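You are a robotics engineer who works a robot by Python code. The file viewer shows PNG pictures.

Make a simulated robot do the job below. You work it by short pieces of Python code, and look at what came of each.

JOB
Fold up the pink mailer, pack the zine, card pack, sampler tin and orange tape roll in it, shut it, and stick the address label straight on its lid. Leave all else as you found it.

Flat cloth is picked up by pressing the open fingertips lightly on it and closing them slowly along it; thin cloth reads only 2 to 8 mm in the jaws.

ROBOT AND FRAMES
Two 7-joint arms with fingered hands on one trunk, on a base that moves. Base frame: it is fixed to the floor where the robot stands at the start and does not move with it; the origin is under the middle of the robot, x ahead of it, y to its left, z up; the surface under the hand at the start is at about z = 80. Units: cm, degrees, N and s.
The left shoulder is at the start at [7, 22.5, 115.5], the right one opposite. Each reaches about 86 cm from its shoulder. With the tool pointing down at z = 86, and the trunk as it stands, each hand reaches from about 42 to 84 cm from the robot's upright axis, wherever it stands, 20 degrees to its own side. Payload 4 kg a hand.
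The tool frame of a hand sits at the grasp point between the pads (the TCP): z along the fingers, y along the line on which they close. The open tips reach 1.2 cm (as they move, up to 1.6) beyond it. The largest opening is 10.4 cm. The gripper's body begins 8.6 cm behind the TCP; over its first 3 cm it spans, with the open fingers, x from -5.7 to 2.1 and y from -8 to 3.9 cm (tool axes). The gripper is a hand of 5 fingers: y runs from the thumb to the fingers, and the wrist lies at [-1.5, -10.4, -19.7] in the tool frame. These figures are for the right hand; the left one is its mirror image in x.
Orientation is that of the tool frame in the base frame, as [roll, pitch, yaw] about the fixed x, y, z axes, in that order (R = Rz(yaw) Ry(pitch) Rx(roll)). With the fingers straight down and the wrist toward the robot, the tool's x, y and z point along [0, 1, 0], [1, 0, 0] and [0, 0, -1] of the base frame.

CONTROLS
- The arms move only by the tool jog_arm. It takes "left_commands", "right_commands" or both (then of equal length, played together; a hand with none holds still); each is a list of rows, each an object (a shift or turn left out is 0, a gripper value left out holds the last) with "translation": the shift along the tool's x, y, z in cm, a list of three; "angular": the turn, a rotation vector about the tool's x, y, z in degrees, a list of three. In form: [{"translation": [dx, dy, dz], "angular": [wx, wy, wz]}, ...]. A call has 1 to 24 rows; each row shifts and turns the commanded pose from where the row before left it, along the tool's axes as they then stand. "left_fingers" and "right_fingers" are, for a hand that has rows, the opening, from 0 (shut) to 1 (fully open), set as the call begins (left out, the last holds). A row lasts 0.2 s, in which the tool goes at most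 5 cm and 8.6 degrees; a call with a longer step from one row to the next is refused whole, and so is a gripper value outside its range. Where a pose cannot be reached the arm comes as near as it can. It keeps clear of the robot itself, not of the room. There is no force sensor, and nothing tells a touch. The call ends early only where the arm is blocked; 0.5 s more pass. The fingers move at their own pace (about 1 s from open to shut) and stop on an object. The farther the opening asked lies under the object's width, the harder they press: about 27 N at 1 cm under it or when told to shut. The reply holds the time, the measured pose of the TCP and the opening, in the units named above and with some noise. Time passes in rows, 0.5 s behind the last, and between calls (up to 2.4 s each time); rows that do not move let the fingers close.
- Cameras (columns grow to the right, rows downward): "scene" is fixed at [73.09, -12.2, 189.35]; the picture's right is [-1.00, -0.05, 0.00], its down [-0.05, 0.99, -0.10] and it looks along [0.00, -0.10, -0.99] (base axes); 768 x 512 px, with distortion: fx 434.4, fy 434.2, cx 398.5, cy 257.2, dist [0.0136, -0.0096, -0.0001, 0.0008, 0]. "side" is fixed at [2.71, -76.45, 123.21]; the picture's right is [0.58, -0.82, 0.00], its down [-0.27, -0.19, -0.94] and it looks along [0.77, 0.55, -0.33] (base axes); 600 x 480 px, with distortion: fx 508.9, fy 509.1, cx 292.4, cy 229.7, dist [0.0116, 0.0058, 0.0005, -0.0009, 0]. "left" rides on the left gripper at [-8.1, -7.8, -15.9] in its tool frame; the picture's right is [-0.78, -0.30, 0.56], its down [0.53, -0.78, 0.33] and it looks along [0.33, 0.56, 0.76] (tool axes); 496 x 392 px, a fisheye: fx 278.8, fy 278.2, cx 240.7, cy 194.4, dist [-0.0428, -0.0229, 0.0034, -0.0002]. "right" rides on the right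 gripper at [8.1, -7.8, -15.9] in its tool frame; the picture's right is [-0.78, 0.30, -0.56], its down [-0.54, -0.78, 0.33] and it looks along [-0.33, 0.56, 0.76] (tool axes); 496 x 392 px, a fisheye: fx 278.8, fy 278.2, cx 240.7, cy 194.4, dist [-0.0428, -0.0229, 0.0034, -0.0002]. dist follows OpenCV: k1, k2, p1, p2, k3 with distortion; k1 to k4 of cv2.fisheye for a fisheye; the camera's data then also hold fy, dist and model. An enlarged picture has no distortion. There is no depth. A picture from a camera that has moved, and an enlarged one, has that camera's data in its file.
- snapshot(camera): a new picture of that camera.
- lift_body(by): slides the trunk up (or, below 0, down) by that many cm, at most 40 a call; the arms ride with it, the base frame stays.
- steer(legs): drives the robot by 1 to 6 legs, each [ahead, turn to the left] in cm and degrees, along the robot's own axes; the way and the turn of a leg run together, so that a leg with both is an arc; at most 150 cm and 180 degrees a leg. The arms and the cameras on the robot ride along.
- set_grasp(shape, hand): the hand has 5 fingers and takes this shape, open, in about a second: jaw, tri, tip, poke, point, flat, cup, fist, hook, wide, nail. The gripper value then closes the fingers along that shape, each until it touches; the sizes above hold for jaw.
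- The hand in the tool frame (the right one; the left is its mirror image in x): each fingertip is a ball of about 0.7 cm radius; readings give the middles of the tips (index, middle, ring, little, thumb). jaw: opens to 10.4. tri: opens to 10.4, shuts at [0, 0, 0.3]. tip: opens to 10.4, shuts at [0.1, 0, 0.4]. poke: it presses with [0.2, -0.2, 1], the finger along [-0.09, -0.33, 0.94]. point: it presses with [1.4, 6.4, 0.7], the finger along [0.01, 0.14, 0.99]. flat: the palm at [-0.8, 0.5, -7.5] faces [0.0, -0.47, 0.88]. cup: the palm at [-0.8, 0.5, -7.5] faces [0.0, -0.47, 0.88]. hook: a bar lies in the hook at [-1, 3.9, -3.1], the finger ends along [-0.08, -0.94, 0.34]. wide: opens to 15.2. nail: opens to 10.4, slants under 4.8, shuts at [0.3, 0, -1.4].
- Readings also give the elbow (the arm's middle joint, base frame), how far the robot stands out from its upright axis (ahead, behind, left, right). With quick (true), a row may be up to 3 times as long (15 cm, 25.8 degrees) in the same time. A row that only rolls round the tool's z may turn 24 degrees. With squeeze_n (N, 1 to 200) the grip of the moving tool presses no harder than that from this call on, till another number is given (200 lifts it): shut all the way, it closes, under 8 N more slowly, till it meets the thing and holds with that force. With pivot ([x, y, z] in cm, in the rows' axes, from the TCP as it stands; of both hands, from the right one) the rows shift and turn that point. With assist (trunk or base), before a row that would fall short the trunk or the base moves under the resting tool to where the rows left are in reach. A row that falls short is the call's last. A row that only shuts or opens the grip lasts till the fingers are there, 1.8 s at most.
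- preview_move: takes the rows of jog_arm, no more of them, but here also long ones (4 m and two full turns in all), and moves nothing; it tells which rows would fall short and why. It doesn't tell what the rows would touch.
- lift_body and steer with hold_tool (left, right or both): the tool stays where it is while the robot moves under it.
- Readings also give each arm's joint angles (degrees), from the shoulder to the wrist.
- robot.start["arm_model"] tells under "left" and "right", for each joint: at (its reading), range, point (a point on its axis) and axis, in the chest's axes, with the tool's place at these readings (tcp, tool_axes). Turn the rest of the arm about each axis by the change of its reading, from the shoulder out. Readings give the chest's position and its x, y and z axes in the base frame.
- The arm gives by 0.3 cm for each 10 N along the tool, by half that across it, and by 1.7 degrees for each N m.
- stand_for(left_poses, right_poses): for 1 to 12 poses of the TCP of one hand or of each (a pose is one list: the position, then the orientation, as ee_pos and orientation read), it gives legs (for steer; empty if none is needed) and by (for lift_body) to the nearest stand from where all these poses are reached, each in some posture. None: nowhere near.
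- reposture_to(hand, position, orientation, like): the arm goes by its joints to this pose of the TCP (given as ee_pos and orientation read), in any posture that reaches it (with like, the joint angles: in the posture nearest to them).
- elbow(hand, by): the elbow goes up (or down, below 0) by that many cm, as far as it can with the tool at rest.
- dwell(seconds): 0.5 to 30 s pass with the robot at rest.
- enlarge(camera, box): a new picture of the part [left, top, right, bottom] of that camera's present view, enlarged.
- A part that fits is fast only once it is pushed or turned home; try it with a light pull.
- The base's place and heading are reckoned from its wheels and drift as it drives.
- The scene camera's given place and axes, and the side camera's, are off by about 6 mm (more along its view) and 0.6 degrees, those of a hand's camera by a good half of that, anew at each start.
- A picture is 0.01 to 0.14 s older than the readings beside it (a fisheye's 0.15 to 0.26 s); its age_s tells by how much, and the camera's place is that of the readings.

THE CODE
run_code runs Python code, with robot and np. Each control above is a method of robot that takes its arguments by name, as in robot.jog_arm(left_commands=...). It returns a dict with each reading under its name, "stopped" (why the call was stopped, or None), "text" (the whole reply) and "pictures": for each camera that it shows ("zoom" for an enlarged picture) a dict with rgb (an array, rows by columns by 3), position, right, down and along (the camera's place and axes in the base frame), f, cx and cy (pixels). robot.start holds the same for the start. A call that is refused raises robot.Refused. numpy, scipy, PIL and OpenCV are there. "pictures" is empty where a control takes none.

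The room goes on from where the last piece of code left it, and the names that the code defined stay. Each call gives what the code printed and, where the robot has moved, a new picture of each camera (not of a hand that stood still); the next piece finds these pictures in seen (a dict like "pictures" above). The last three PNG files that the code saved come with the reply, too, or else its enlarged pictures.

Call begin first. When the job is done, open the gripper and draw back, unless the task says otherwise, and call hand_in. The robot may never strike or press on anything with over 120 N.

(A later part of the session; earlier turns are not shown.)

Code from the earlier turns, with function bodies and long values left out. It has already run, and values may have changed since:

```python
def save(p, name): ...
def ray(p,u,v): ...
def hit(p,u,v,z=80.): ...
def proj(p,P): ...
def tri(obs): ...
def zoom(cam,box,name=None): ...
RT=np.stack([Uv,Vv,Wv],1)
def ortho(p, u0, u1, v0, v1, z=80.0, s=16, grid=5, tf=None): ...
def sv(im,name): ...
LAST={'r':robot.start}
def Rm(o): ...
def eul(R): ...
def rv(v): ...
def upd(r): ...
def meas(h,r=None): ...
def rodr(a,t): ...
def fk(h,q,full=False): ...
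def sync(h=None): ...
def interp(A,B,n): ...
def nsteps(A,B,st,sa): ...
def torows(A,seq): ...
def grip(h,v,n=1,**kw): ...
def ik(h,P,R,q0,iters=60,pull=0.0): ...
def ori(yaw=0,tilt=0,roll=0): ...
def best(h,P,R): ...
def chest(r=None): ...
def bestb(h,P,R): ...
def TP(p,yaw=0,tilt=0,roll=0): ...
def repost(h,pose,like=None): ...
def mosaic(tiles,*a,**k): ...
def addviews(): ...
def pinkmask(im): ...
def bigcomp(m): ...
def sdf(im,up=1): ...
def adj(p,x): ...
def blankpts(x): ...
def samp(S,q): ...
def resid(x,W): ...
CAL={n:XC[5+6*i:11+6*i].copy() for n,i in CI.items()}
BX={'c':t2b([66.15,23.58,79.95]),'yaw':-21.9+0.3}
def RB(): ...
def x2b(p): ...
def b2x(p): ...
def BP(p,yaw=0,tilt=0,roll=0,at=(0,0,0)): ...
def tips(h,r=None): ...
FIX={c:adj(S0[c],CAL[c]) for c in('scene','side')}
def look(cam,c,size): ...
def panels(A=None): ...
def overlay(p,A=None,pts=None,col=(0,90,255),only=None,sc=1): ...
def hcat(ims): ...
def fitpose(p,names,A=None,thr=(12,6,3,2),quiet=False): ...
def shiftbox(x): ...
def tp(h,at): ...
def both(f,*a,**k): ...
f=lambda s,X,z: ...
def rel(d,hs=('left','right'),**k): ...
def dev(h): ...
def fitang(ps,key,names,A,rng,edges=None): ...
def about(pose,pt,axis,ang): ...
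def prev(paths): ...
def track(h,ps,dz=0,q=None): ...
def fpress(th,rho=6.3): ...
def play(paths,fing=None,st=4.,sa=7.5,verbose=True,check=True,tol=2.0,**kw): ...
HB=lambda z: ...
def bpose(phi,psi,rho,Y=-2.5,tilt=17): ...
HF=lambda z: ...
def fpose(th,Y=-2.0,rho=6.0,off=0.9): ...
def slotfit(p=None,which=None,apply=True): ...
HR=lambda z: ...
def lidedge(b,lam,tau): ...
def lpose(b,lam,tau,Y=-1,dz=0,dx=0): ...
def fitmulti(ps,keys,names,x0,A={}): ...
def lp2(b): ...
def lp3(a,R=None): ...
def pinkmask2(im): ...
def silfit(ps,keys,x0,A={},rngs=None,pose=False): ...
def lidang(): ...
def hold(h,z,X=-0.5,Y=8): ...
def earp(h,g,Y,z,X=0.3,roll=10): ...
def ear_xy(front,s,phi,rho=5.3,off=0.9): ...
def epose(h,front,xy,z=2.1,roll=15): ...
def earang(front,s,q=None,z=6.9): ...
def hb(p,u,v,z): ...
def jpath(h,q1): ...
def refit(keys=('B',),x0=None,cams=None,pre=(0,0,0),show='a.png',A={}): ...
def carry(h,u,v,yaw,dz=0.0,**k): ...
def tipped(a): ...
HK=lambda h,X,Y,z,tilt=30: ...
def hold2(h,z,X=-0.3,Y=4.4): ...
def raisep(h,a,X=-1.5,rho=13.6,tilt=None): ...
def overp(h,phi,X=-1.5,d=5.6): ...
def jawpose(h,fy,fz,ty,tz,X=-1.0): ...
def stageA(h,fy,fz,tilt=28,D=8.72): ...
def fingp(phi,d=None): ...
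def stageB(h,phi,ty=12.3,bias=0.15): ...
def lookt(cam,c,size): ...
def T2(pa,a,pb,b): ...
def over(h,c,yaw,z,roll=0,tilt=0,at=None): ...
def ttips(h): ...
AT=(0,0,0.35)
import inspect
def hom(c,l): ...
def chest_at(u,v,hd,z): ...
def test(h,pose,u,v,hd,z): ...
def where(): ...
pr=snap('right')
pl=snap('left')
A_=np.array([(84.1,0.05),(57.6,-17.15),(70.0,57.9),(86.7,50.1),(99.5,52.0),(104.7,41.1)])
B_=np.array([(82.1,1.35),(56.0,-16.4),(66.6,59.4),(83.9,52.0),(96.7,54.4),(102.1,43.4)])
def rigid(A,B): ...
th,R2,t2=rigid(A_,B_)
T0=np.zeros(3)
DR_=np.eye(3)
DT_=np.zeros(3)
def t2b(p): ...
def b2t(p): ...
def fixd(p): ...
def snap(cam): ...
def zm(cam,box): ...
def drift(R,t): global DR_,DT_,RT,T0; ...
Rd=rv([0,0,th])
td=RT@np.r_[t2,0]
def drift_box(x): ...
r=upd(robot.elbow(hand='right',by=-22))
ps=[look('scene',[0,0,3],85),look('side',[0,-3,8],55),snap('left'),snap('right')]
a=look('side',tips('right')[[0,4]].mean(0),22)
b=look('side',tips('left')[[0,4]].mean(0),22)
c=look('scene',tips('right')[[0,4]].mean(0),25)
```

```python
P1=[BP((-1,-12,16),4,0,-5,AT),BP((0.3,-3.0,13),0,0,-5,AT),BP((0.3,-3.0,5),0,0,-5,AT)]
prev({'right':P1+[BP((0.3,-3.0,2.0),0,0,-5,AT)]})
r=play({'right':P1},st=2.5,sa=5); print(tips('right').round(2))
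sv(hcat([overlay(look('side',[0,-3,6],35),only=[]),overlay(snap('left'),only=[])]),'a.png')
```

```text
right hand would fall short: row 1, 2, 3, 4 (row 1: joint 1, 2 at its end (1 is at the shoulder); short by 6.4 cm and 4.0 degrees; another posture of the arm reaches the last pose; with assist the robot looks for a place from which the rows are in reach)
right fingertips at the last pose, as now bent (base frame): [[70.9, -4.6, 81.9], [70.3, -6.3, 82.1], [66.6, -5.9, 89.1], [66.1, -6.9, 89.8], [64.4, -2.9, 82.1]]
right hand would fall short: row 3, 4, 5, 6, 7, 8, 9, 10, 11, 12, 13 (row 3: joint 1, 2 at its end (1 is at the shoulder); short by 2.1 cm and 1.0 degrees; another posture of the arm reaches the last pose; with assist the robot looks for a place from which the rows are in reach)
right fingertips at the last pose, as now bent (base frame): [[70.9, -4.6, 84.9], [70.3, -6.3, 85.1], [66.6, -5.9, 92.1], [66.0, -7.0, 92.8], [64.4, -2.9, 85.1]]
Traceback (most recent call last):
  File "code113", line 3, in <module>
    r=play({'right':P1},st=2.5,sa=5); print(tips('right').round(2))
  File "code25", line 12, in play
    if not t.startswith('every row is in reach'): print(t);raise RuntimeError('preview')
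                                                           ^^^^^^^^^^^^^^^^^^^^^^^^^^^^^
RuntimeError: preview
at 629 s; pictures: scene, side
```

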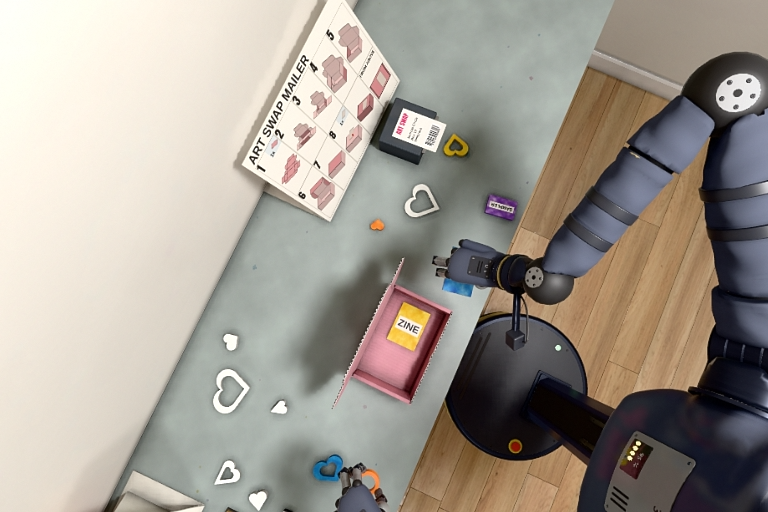

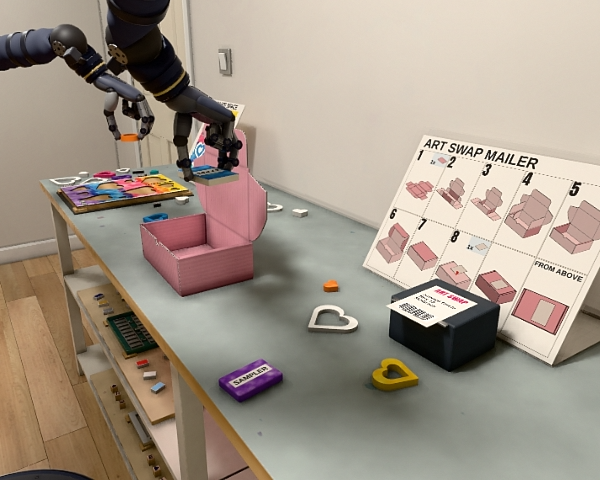

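```python
pose=BP((-6,-24,27),10,0,-5)
c,C=chest()
o=ik('right',C.T@(pose[0]-c),C.T@pose[1],np.array([48.5,48.8,-66.8,132.6,30.5,-83.5,63.8]),pull=15);print(o[0].round(0),o[1],o[2])
jpath('right',o[0])
q0=np.array(LAST['r']['right_joint angles'])
for t in np.linspace(0,1,7):
    P,R,pts,_=fk('right',q0+(o[0]-q0)*t,True);print(((C@R)[:,2]@RB()).round(2),b2x(c+C@pts[3]).round(0))
```

```text
[ 52.  72. -64. 140.  42. -75.  57.] 1.7844807994415357e-05 3.9332337229965617
0.0 tcp [ -4. -18.  25.] wrist [-14. -20.  45.] cam [-13. -11.  40.]
0.17 tcp [ -3. -30.  28.] wrist [-14. -27.  47.] cam [-11. -19.  41.]
0.33 tcp [ -5. -38.  30.] wrist [-16. -32.  48.] cam [-12. -25.  42.]
0.5 tcp [ -7. -40.  29.] wrist [-18. -34.  48.] cam [-13. -27.  42.]
0.67 tcp [ -8. -37.  27.] wrist [-18. -34.  47.] cam [-13. -26.  42.]
0.83 tcp [ -7. -31.  26.] wrist [-17. -30.  46.] cam [-14. -21.  42.]
1.0 tcp [ -6. -24.  27.] wrist [-16. -26.  47.] cam [-15. -16.  42.]
[ 0.02 -0.08 -1.  ] [-20. -46.  61.]
[ 0.06 -0.24 -0.97] [-27. -50.  64.]
[ 0.03 -0.29 -0.96] [-34. -53.  63.]
[ 0.   -0.23 -0.97] [-39. -54.  59.]
[-0.01 -0.14 -0.99] [-40. -55.  53.]
[-0.01 -0.08 -1.  ] [-37. -54.  48.]
[ 0.02 -0.09 -1.  ] [-31. -53.  46.]
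at 629 s; pictures: none, as the robot has not moved
```

```python
r=repost('right',pose,like=o[0]); print(r['right_width'])
if r['right_width']>4.8:
    r=play({'right':P1},st=2.5,sa=5); print(tips('right').round(2))
    sv(hcat([overlay(look('side',[0,-3,6],35),only=[]),overlay(snap('left'),only=[])]),'a.png')
```

```text
right q [49.1, 70.9, -60.8, 140.0, 41.0, -75.4, 56.4] elbow(t) [ 34.62 -28.71 125.52] err [ 2.1   0.29 -0.02]
5.07
right dev [-0.03 -0.14 -0.09] rot [-0.2  0.2  0.3] w 5.04 q [40, 20, -80, 96, 6, -80, 76]
[[ 3.37 -2.21  4.76]
 [ 3.48 -3.9   4.92]
 [-0.13 -5.01 11.97]
 [-0.17 -6.15 12.66]
 [-3.33 -3.17  4.99]]
at 637 s; pictures: scene, right, side, a.png
```

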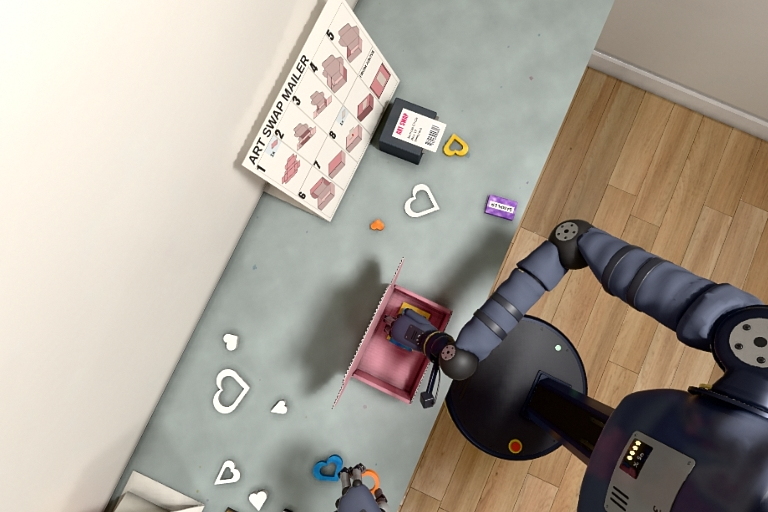

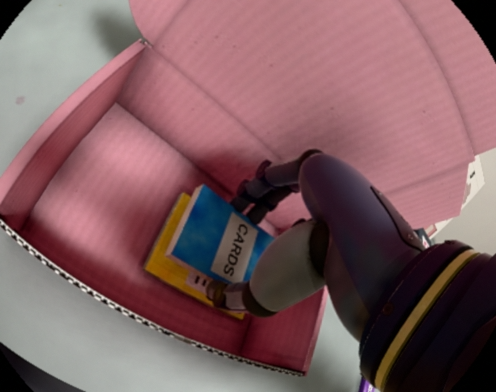

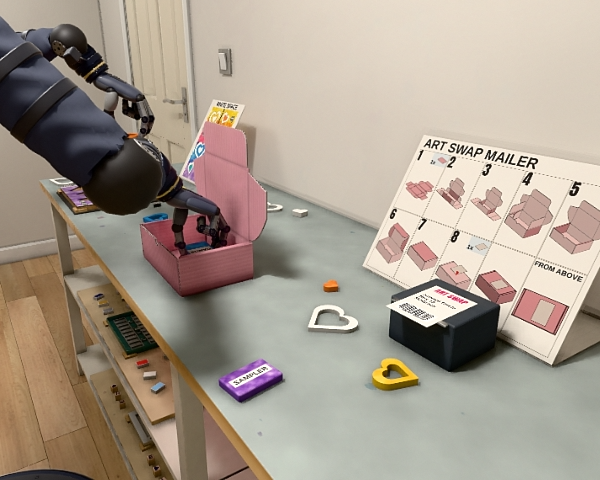

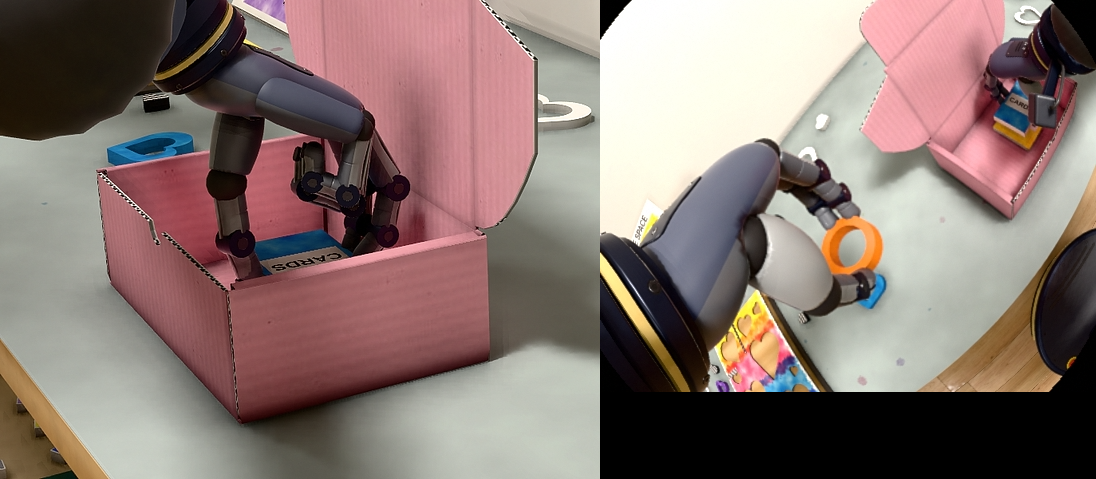

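```python
r=play({'right':[BP((0.3,-3.0,2.05),0,0,-5,AT)]},st=1); print(tips('right').round(2))
r=grip('right',0.68,5); print(r['right_width'])
r=play({'right':[BP((0.3,-3.0,13),0,0,-5,AT),BP((-3,-14,17),5,0,0,AT)]},st=2.5,sa=5)
sv(look('scene',[0,0,3],40)['rgb'],'a.png')
```

```text
right dev [ 0.02 -0.1   0.23] rot [-0.1 -0.3  0.1] w 5.08 q [38, 19, -81, 92, 3, -76, 77]
[[ 3.42 -2.17  2.16]
 [ 3.53 -3.86  2.32]
 [-0.15 -4.98  9.33]
 [-0.19 -6.12 10.02]
 [-3.28 -3.12  2.32]]
7.05
right dev [-0.24 -0.09 -0.07] rot [-0.2  0.2 -0. ] w 7.05 q [42, 47, -70, 127, 22, -80, 68]
at 643 s; pictures: scene, right, side, a.png
```

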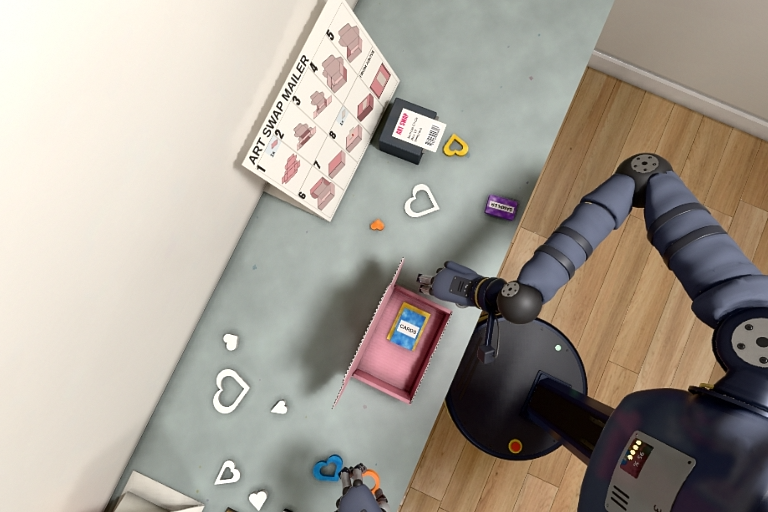

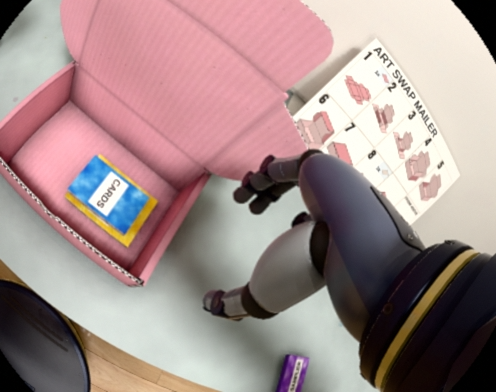

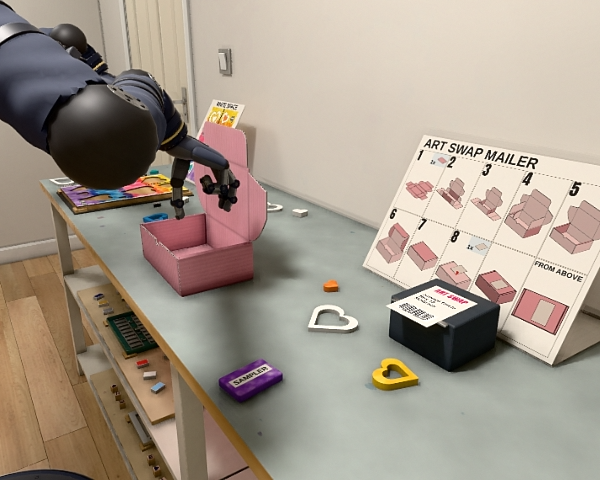

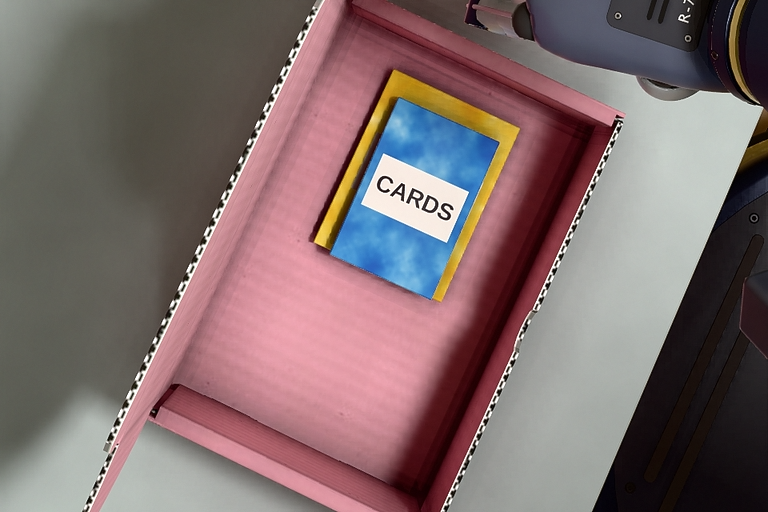

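```python
r=play({'right':[over('right',(59,-6),-30,16),over('right',(57.6,-17.3),-80,9)]},st=3,sa=7,fing={'right':0.66})
pr=snap('right'); sv(ortho(pr,48,68,-28,-8,z=81.1,s=32,grid=2),'a.png'); print(ttips('right').round(2))
```

```text
right dev [ 0.03 -0.09  0.13] rot [-0.2  0.1  0.2] w 6.88 q [24, 64, -57, 113, 25, -97, 127]
[[ 59.23 -21.21   9.12]
 [ 57.62 -21.7    9.1 ]
 [ 55.04 -17.16  15.03]
 [ 53.96 -17.15  15.66]
 [ 56.85 -13.13   9.1 ]]
at 646 s; pictures: scene, right, side, a.png
```

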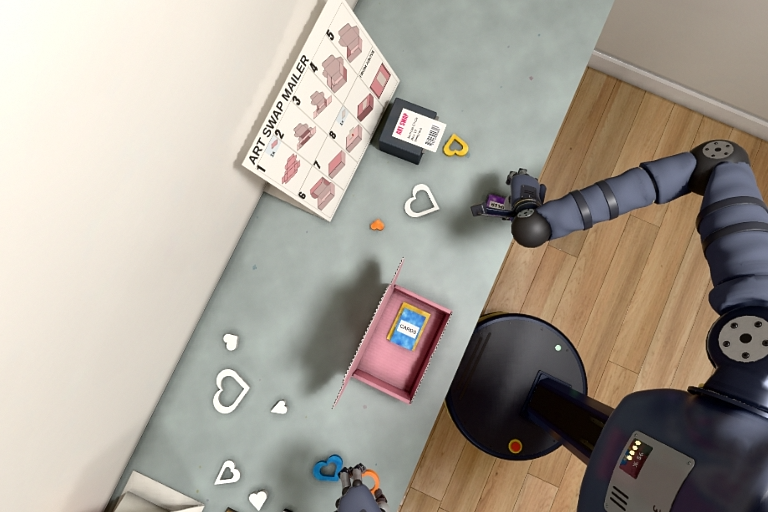

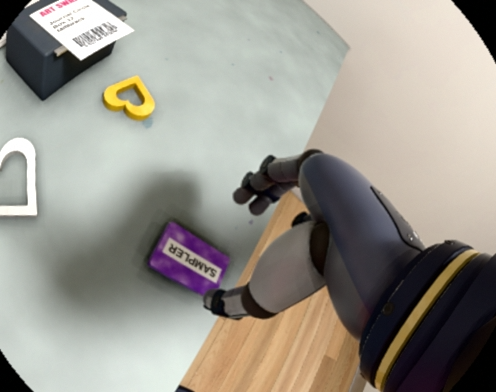

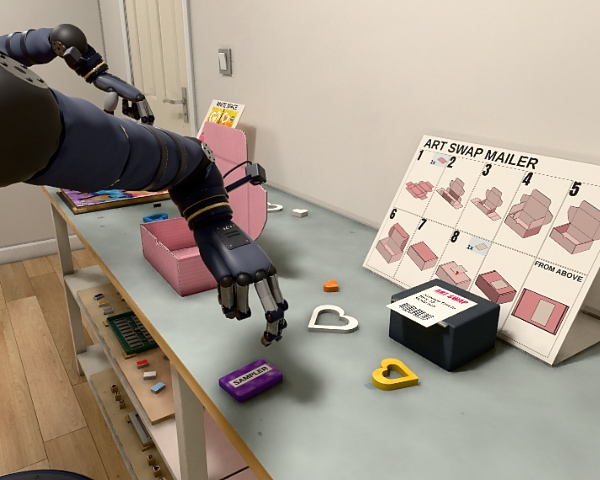

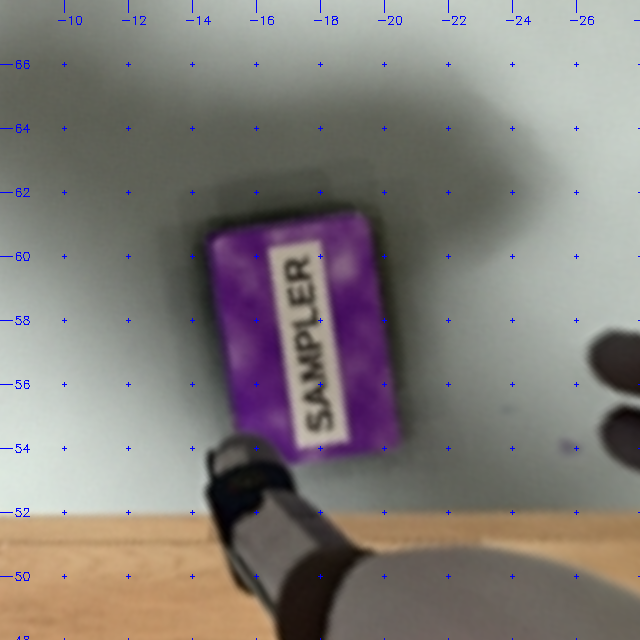

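```python
r=play({'right':[over('right',(57.3,-17.5),-82,3.5)]},st=2)
r=play({'right':[over('right',(57.3,-17.5),-82,0.8)]},st=1); print(ttips('right').round(2))
r=grip('right',0.0,8,squeeze_n=10); print(r['right_width'],ttips('right').round(2))
r=play({'right':[over('right',(57.6,-17.5),-82,5)]},st=0.9); print(r['right_width'])
```

```text
right dev [-0.1  -0.11  0.09] rot [-0.1  0.2  0.1] w 6.88 q [22, 59, -60, 105, 21, -92, 130]
right dev [ 0.09 -0.01  0.06] rot [-0.2  0.3  0.1] w 6.87 q [21, 56, -61, 100, 19, -89, 130]
[[ 58.84 -21.38   0.85]
 [ 57.22 -21.73   0.78]
 [ 54.82 -17.18   6.77]
 [ 53.75 -17.13   7.41]
 [ 56.77 -13.22   0.83]]
4.36 [[ 58.64 -20.17   0.8 ]
 [ 56.87 -20.36   0.87]
 [ 54.82 -17.17   7.46]
 [ 53.74 -17.16   7.89]
 [ 56.96 -14.3    0.9 ]]
right dev [0.07 0.05 0.13] rot [-0.1  0.2  0.1] w 4.3 q [22, 60, -58, 107, 22, -94, 129]
4.3
at 652 s; pictures: scene, right, side
```

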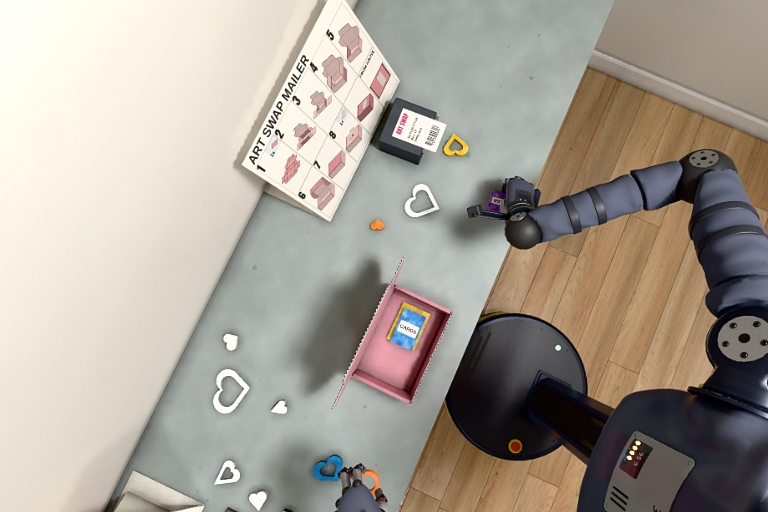

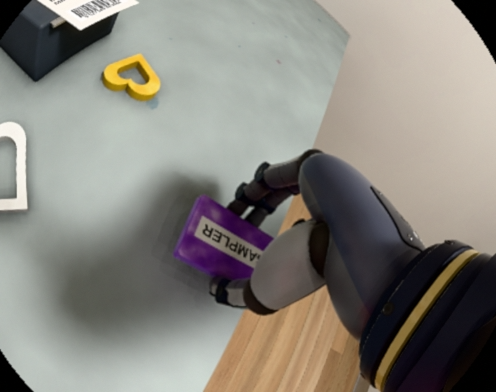

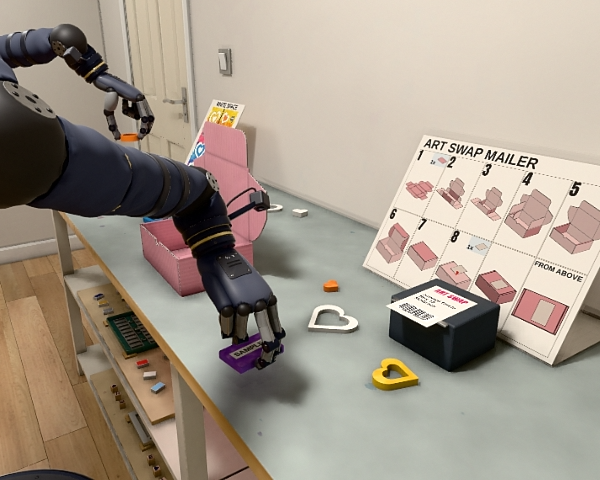

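```python
play({'left':[BP((-4,29,23),-20)]},st=2.5)
r=play({'right':[over('right',(59,-14),-70,14),BP((-4,-20,15),0,0,0,AT),BP((0,-2,14),0,0,0,AT),BP((0.8,5.3,12),0,0,0,AT),BP((0.8,5.3,4.5),0,0,0,AT)]},st=2.8,sa=6); print(tips('right').round(2))
sv(hcat([overlay(look('side',[0,3,6],35),only=[]),overlay(look('left',[0,3,4],35),only=[])]),'a.png')
```

```text
left dev [-0.09  0.02  0.02] rot [ 0.1 -0.1 -0.1] w 3.3 q [18, 79, -35, 130, 51, -53, 35]
right dev [-0.06 -0.02 -0.1 ] rot [-0.2  0.1 -0. ] w 4.32 q [40, 9, -81, 86, 5, -78, 79]
[[ 3.6   6.02  4.35]
 [ 3.52  4.4   4.34]
 [ 0.26  2.82 11.32]
 [ 0.11  1.63 11.87]
 [-2.44  5.32  4.5 ]]
at 660 s; pictures: scene, right, left, side, a.png
```

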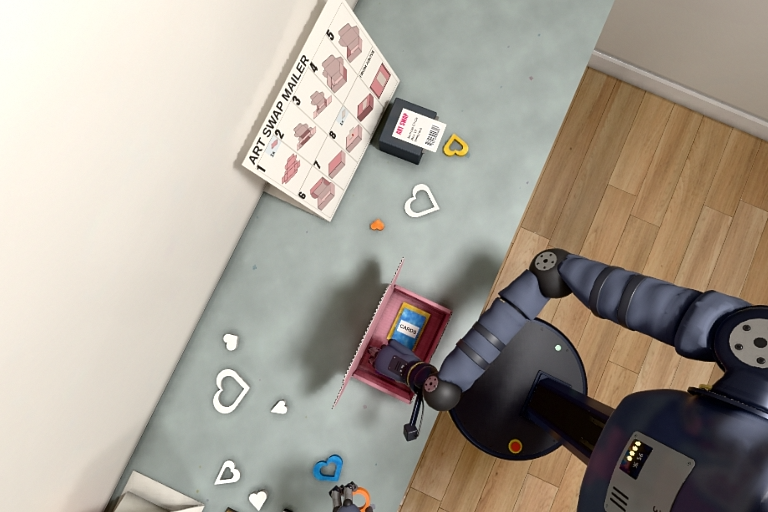

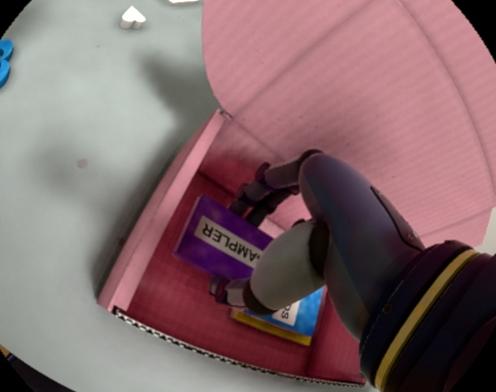

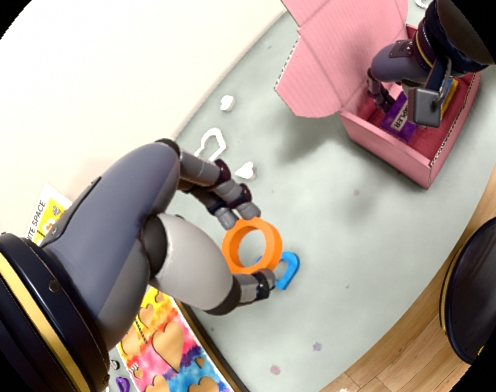

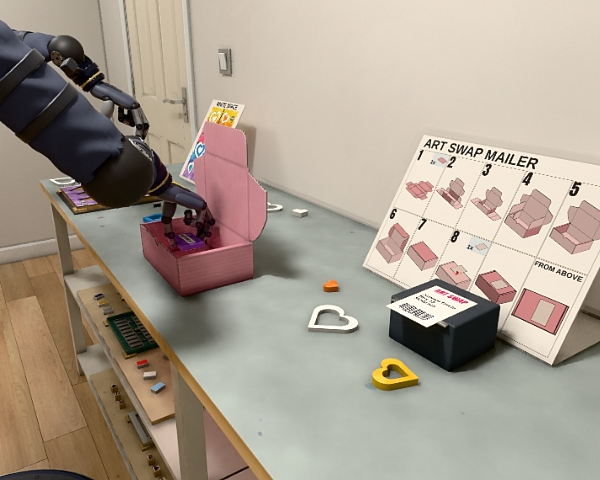

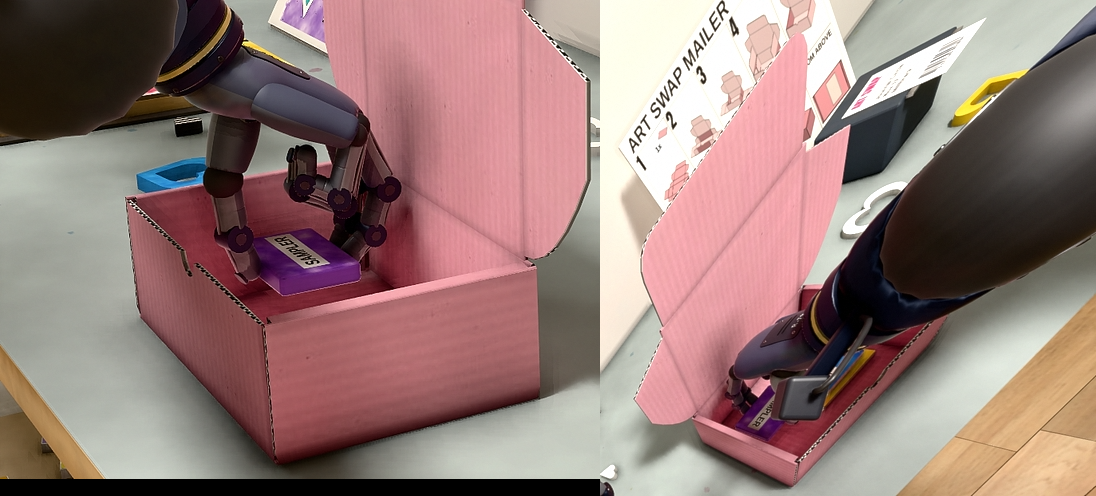

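```python
r=play({'right':[BP((0.8,5.45,2.5),0,0,0,AT)]},st=1)
r=play({'right':[BP((0.8,5.45,1.15),0,0,0,AT)]},st=0.6); print(tips('right').round(2))
r=grip('right',0.6,5); print(r['right_width'])
r=play({'right':[BP((0.5,5.45,13),0,0,0,AT),BP((-3,-16,17),5,0,0,AT)]},st=2.8,sa=5)
sv(look('scene',[0,0,3],40)['rgb'],'a.png')
```

```text
right dev [-0.34 -0.17 -0.14] rot [-0.1  0.1  0.2] w 4.32 q [39, 8, -81, 84, 3, -75, 80]
right dev [-0.24 -0.16 -0.04] rot [-0.1 -0.1  0.3] w 4.36 q [38, 8, -82, 81, 2, -73, 80]
[[ 3.42  6.05  1.07]
 [ 3.35  4.43  1.06]
 [ 0.07  2.82  8.02]
 [-0.07  1.63  8.58]
 [-2.62  5.32  1.19]]
4.81
right dev [0.02 0.01 0.  ] rot [-0.3  0.2  0.2] w 6.13 q [42, 51, -69, 127, 23, -77, 67]
at 669 s; pictures: scene, right, side, a.png
```

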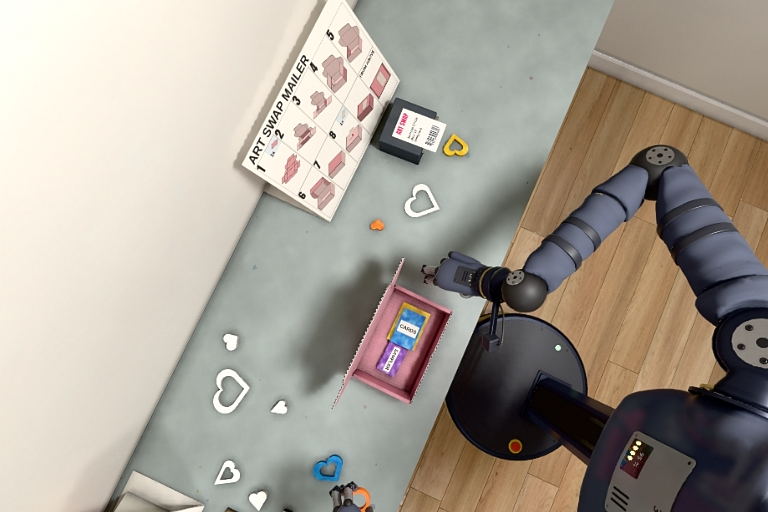

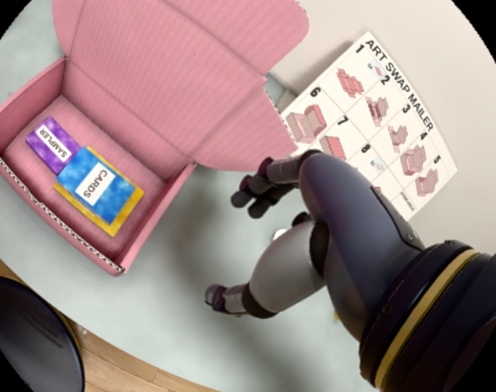

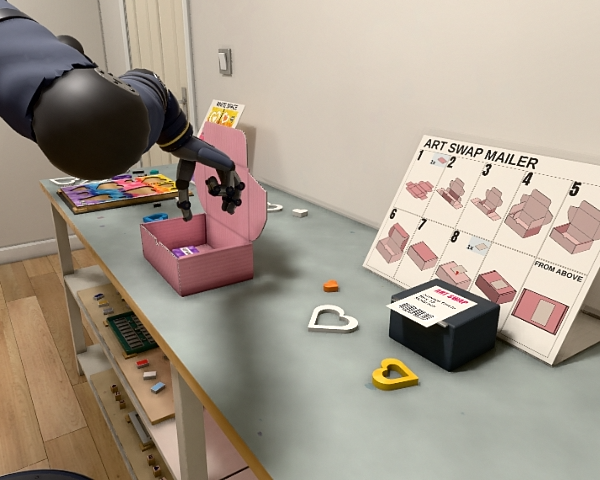

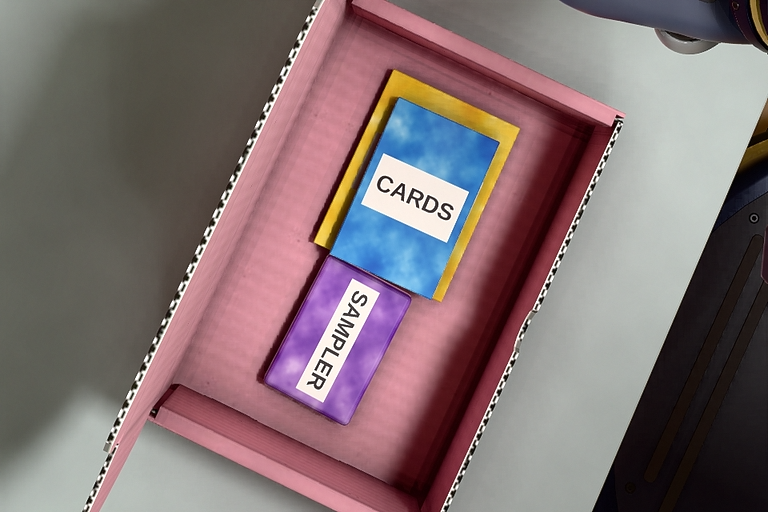

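```python
play({'right':[BP((-4,-22,18),5,0,0,AT)]},st=3)
r=play({'left':[BP((-3,14,16),-8,0,0,AT),BP((0.6,3.9,13),0,0,0,AT),BP((0.6,3.9,5),0,0,0,AT)]},st=2.5,sa=5); print(tips('left').round(2))
sv(hcat([overlay(look('side',[0,3,6],35),only=[]),overlay(look('right',[0,3,4],30),only=[])]),'a.png')
```

```text
right dev [ 0.03 -0.18  0.11] rot [-0.3  0.2  0.2] w 6.13 q [40, 64, -66, 130, 28, -68, 64]
left dev [-0.25  0.01 -0.05] rot [ 0.3 -0.1 -0.4] w 3.26 q [24, 19, -60, 99, -3, -77, 62]
[[ 2.4   3.01  4.85]
 [ 2.73  4.82  4.9 ]
 [-0.02  6.35 11.84]
 [-0.2   7.57 12.43]
 [-2.3   3.82  5.06]]
at 673 s; pictures: scene, right, left, side, a.png
```

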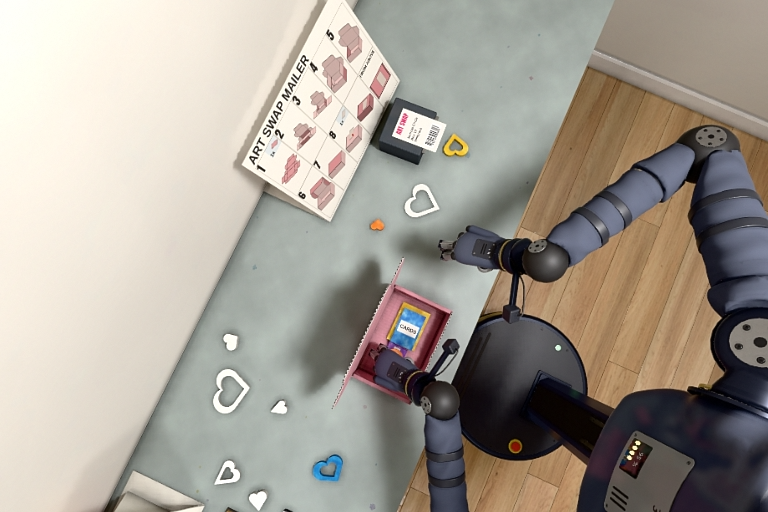

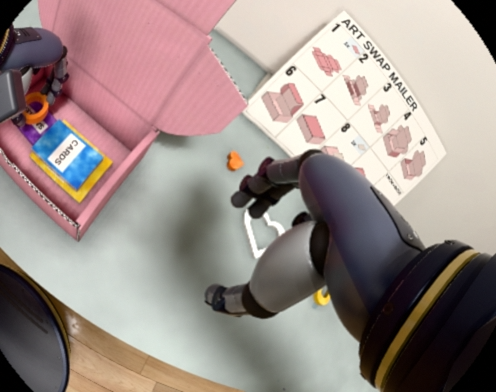

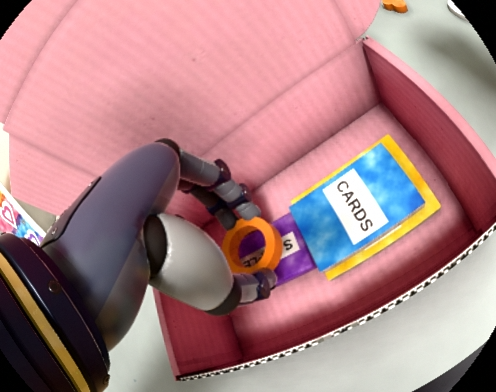

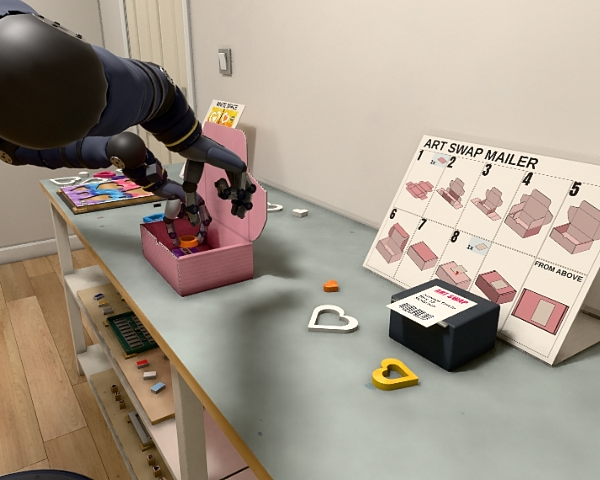

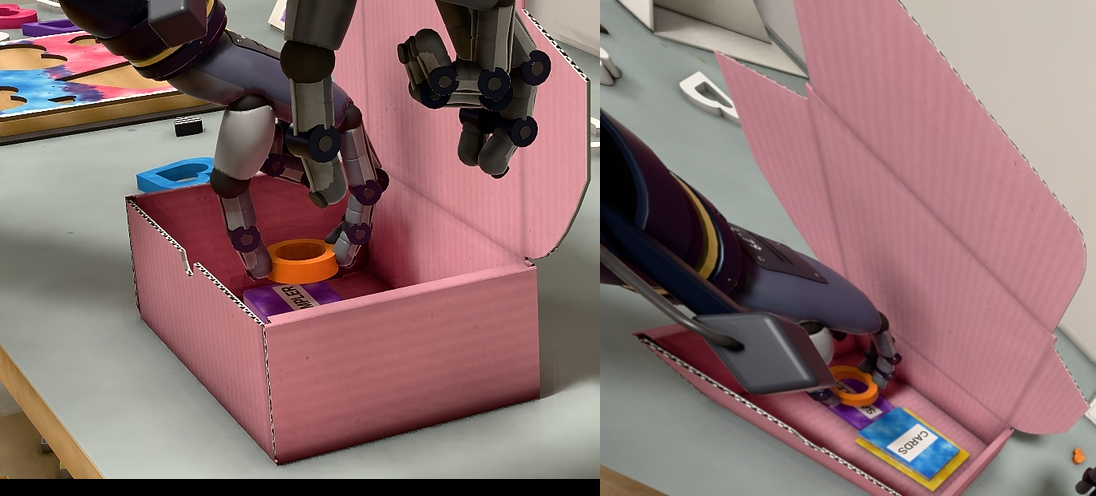

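```python
r=play({'left':[BP((1.05,4.3,3.4),0,0,0,AT)]},st=1)
r=play({'left':[BP((1.05,4.3,2.5),0,0,0,AT)]},st=0.45); print(tips('left').round(2))
r=grip('left',0.52,9); print(r['left_width'])
r=play({'left':[BP((0.8,4.3,13),0,0,0,AT),BP((-4,22,18),-5,0,0,AT)]},st=2.8,sa=5)
sv(look('scene',[0,0,3],40)['rgb'],'a.png')
```

```text
left dev [-0.14  0.07 -0.03] rot [ 0.5 -0.1 -0.3] w 3.31 q [23, 19, -60, 96, -3, -74, 62]
left dev [-0.13  0.05  0.07] rot [ 0.2 -0.1 -0.3] w 3.32 q [24, 19, -60, 94, -3, -72, 64]
[[ 2.97  3.45  2.47]
 [ 3.3   5.25  2.52]
 [ 0.55  6.79  9.46]
 [ 0.36  8.01 10.04]
 [-1.84  4.32  2.65]]
5.36
left dev [-0.11 -0.12 -0.04] rot [-0.  -0.2 -0. ] w 5.36 q [18, 56, -40, 132, 24, -76, 54]
at 681 s; pictures: scene, left, side, a.png
```

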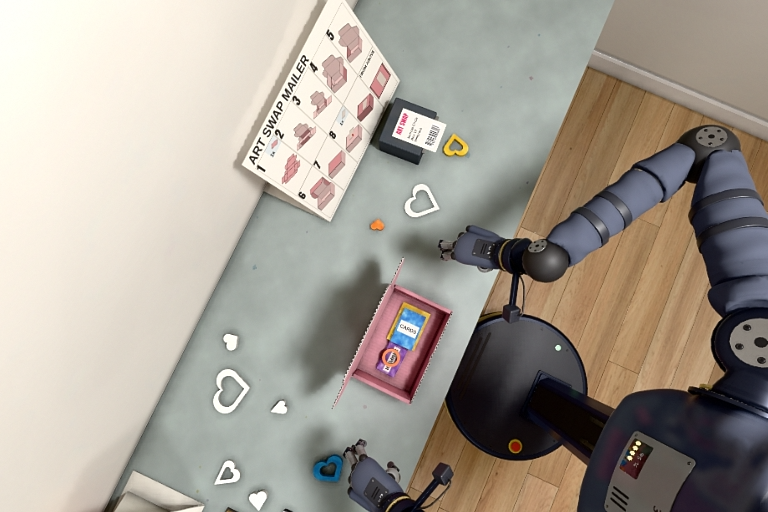

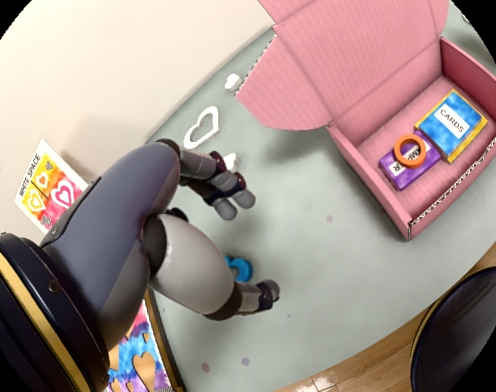

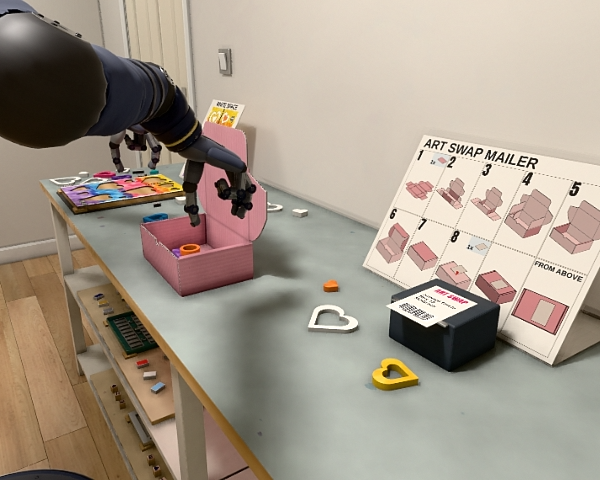

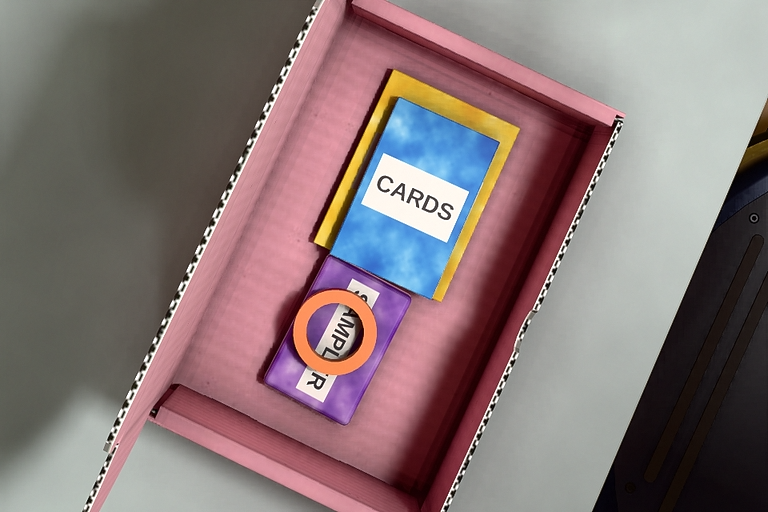

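```python
r=upd(robot.set_grasp(shape='jaw',hand='left')); r=upd(robot.set_grasp(shape='tip',hand='right')); sync()
ps=refit(('B','lid'),show=None)
pn=panels(); print(pn['lid'].round(2),pn['T'].round(2))
for nm,h,pose in (('hold','left',BP((7.7,10.3,19.9),12,0,-90,AT)),('pre','left',BP((4.5,24,19.9),12,0,-90,AT)),('B70','left',BP((7.0,10.6,17),72,0,-90,AT)),('R0','right',BP((7.7,-10.6,17),-12,0,90,AT)),('R70','right',BP((7.0,-10.6,17),-72,0,90,AT)),('push0','right',BP((8.5,7.8,27.8),0,0,0,(0,5.9,0.35))),('push1','right',BP((2.9,7.8,21.9),0,0,0,(0,5.9,0.35)))):
    c,C=chest();o=ik(h,C.T@(pose[0]-c),C.T@pose[1],np.array(LAST['r'][h+'_joint angles']),pull=15);print(nm,o[0].round(0),round(o[1],2),round(o[2]),b2x(c+C@o[3][3]).round(0))
print(r['right_fingertips'],r['left_fingertips'])
```

```text
{'B': 87.6, 'lid': 2.1} [66.56 23.6  79.95] -21.7
[[  7.62 -10.4    7.69]
 [  7.69 -10.4   21.89]
 [  7.69  10.4   21.89]
 [  7.62  10.4    7.69]] [[ 7.69 -9.9  21.89]
 [ 7.72 -9.9  26.79]
 [ 7.73 -9.3  28.19]
 [ 7.73 -7.8  28.74]
 [ 7.73  7.8  28.74]
 [ 7.73  9.3  28.19]
 [ 7.72  9.9  26.79]
 [ 7.69  9.9  21.89]]
hold [ 30.  47. -69.  89.  58.  25.  82.] 0.0 55 [-27.  46.  33.]
pre [ 28.  63. -71.  86.  44.  40. 104.] 0.0 58 [-31.  52.  38.]
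B70 [-10.  -6. -22.  97. -90. -41. 170.] 2.31 2 [-44.  19.  20.]
R0 [ 30.  44. -69.  81.  46.  29.  94.] 0.0 63 [-28. -44.  31.]
R70 [-10.  -6. -20.  97. -90. -37. 170.] 2.21 2 [-45. -17.  20.]
push0 [ 82.   8. -90. 101.  45. -92.  92.] 0.0 23 [ -8. -25.  48.]
push1 [ 68.   8. -90. 108.  32. -98.  95.] 0.0 17 [-10. -25.  41.]
[[0.13, 5.82, 0.24], [-0.91, -0.37, -4.2], [-2.48, -0.77, -5.58], [-3.64, -0.98, -6.25], [-0.02, -5.77, 0.21]] [[-0.63, 5.93, 0.4], [1.08, 5.9, 0.34], [2.82, 5.84, 0.0], [4.29, 5.68, -1.83], [-0.01, -6.07, 0.04]]
at 684 s; pictures: scene, right, left, side, 1079_zoom.png, 1080_zoom.png
```

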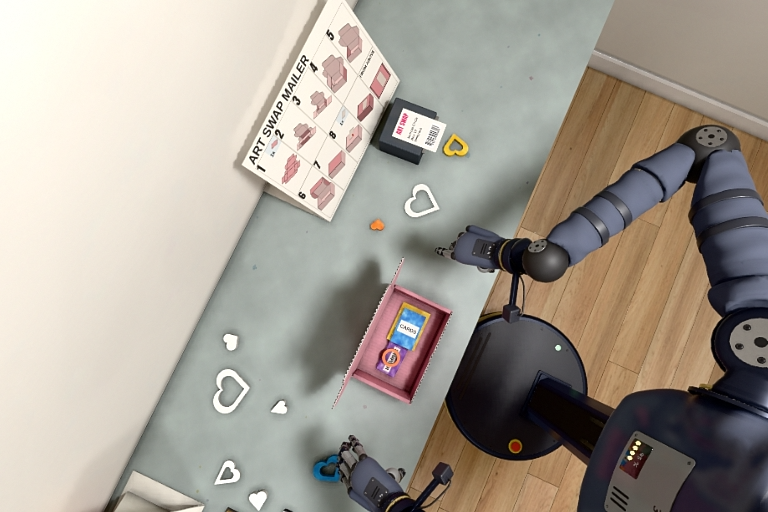

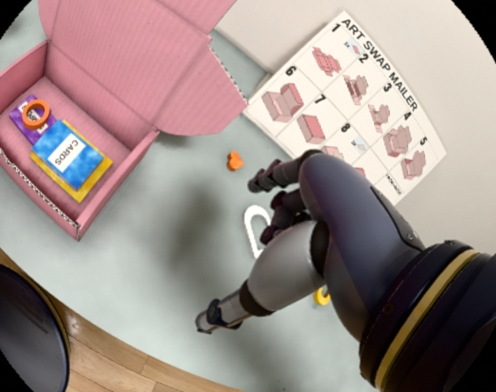

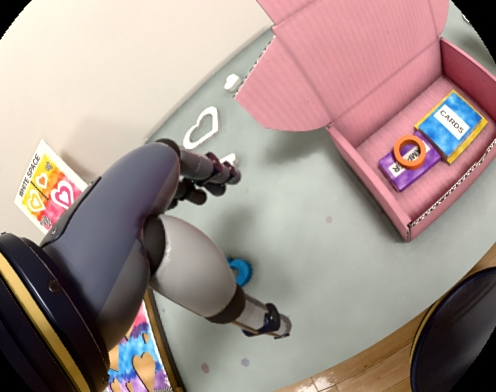

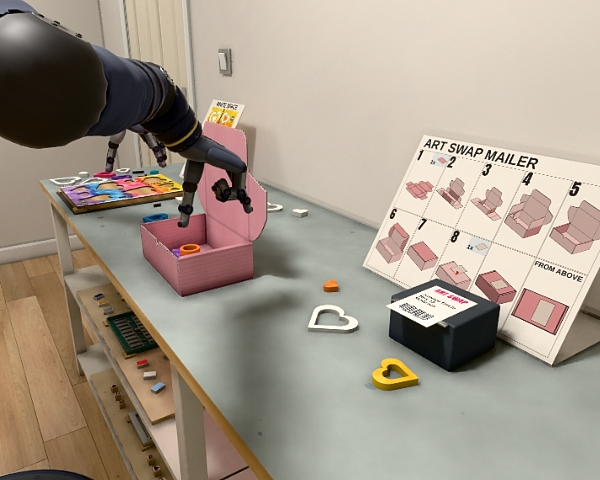

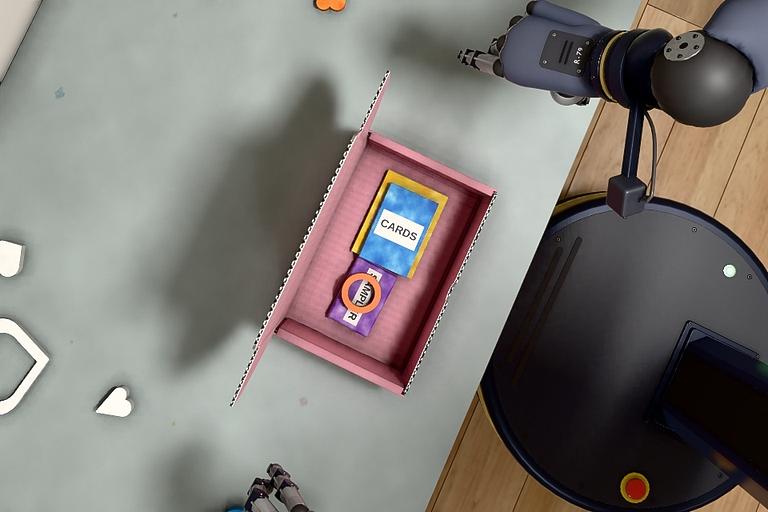

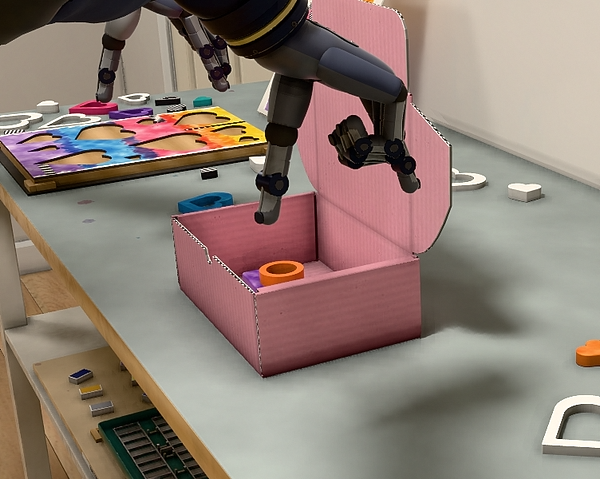

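```python
r=play({'left':[BP((-1,26,20),0,0,-45,AT),BP((5.5,22,19.9),10,0,-90,AT)]},fing={'left':0.45},st=3,sa=7,squeeze_n=200)
print(tips('left').round(2))
a=look('scene',[5,18,18],40);b=snap('left');sv(hcat([overlay(a,pts=tips('left')),overlay(b,pts=tips('left'),sc=1.3)]),'a.png')
```

```text
left dev [ 0.05 -0.   -0.09] rot [ 0.1 -0.1 -0. ] w 4.61 q [-1, 34, -8, 85, 136, -40, -15]
[[ 8.48 22.47 20.42]
 [ 8.69 22.5  18.67]
 [ 8.54 22.87 16.99]
 [ 8.54 24.1  15.5 ]
 [ 2.54 21.52 19.87]]
at 690 s; pictures: scene, left, side, a.png
```

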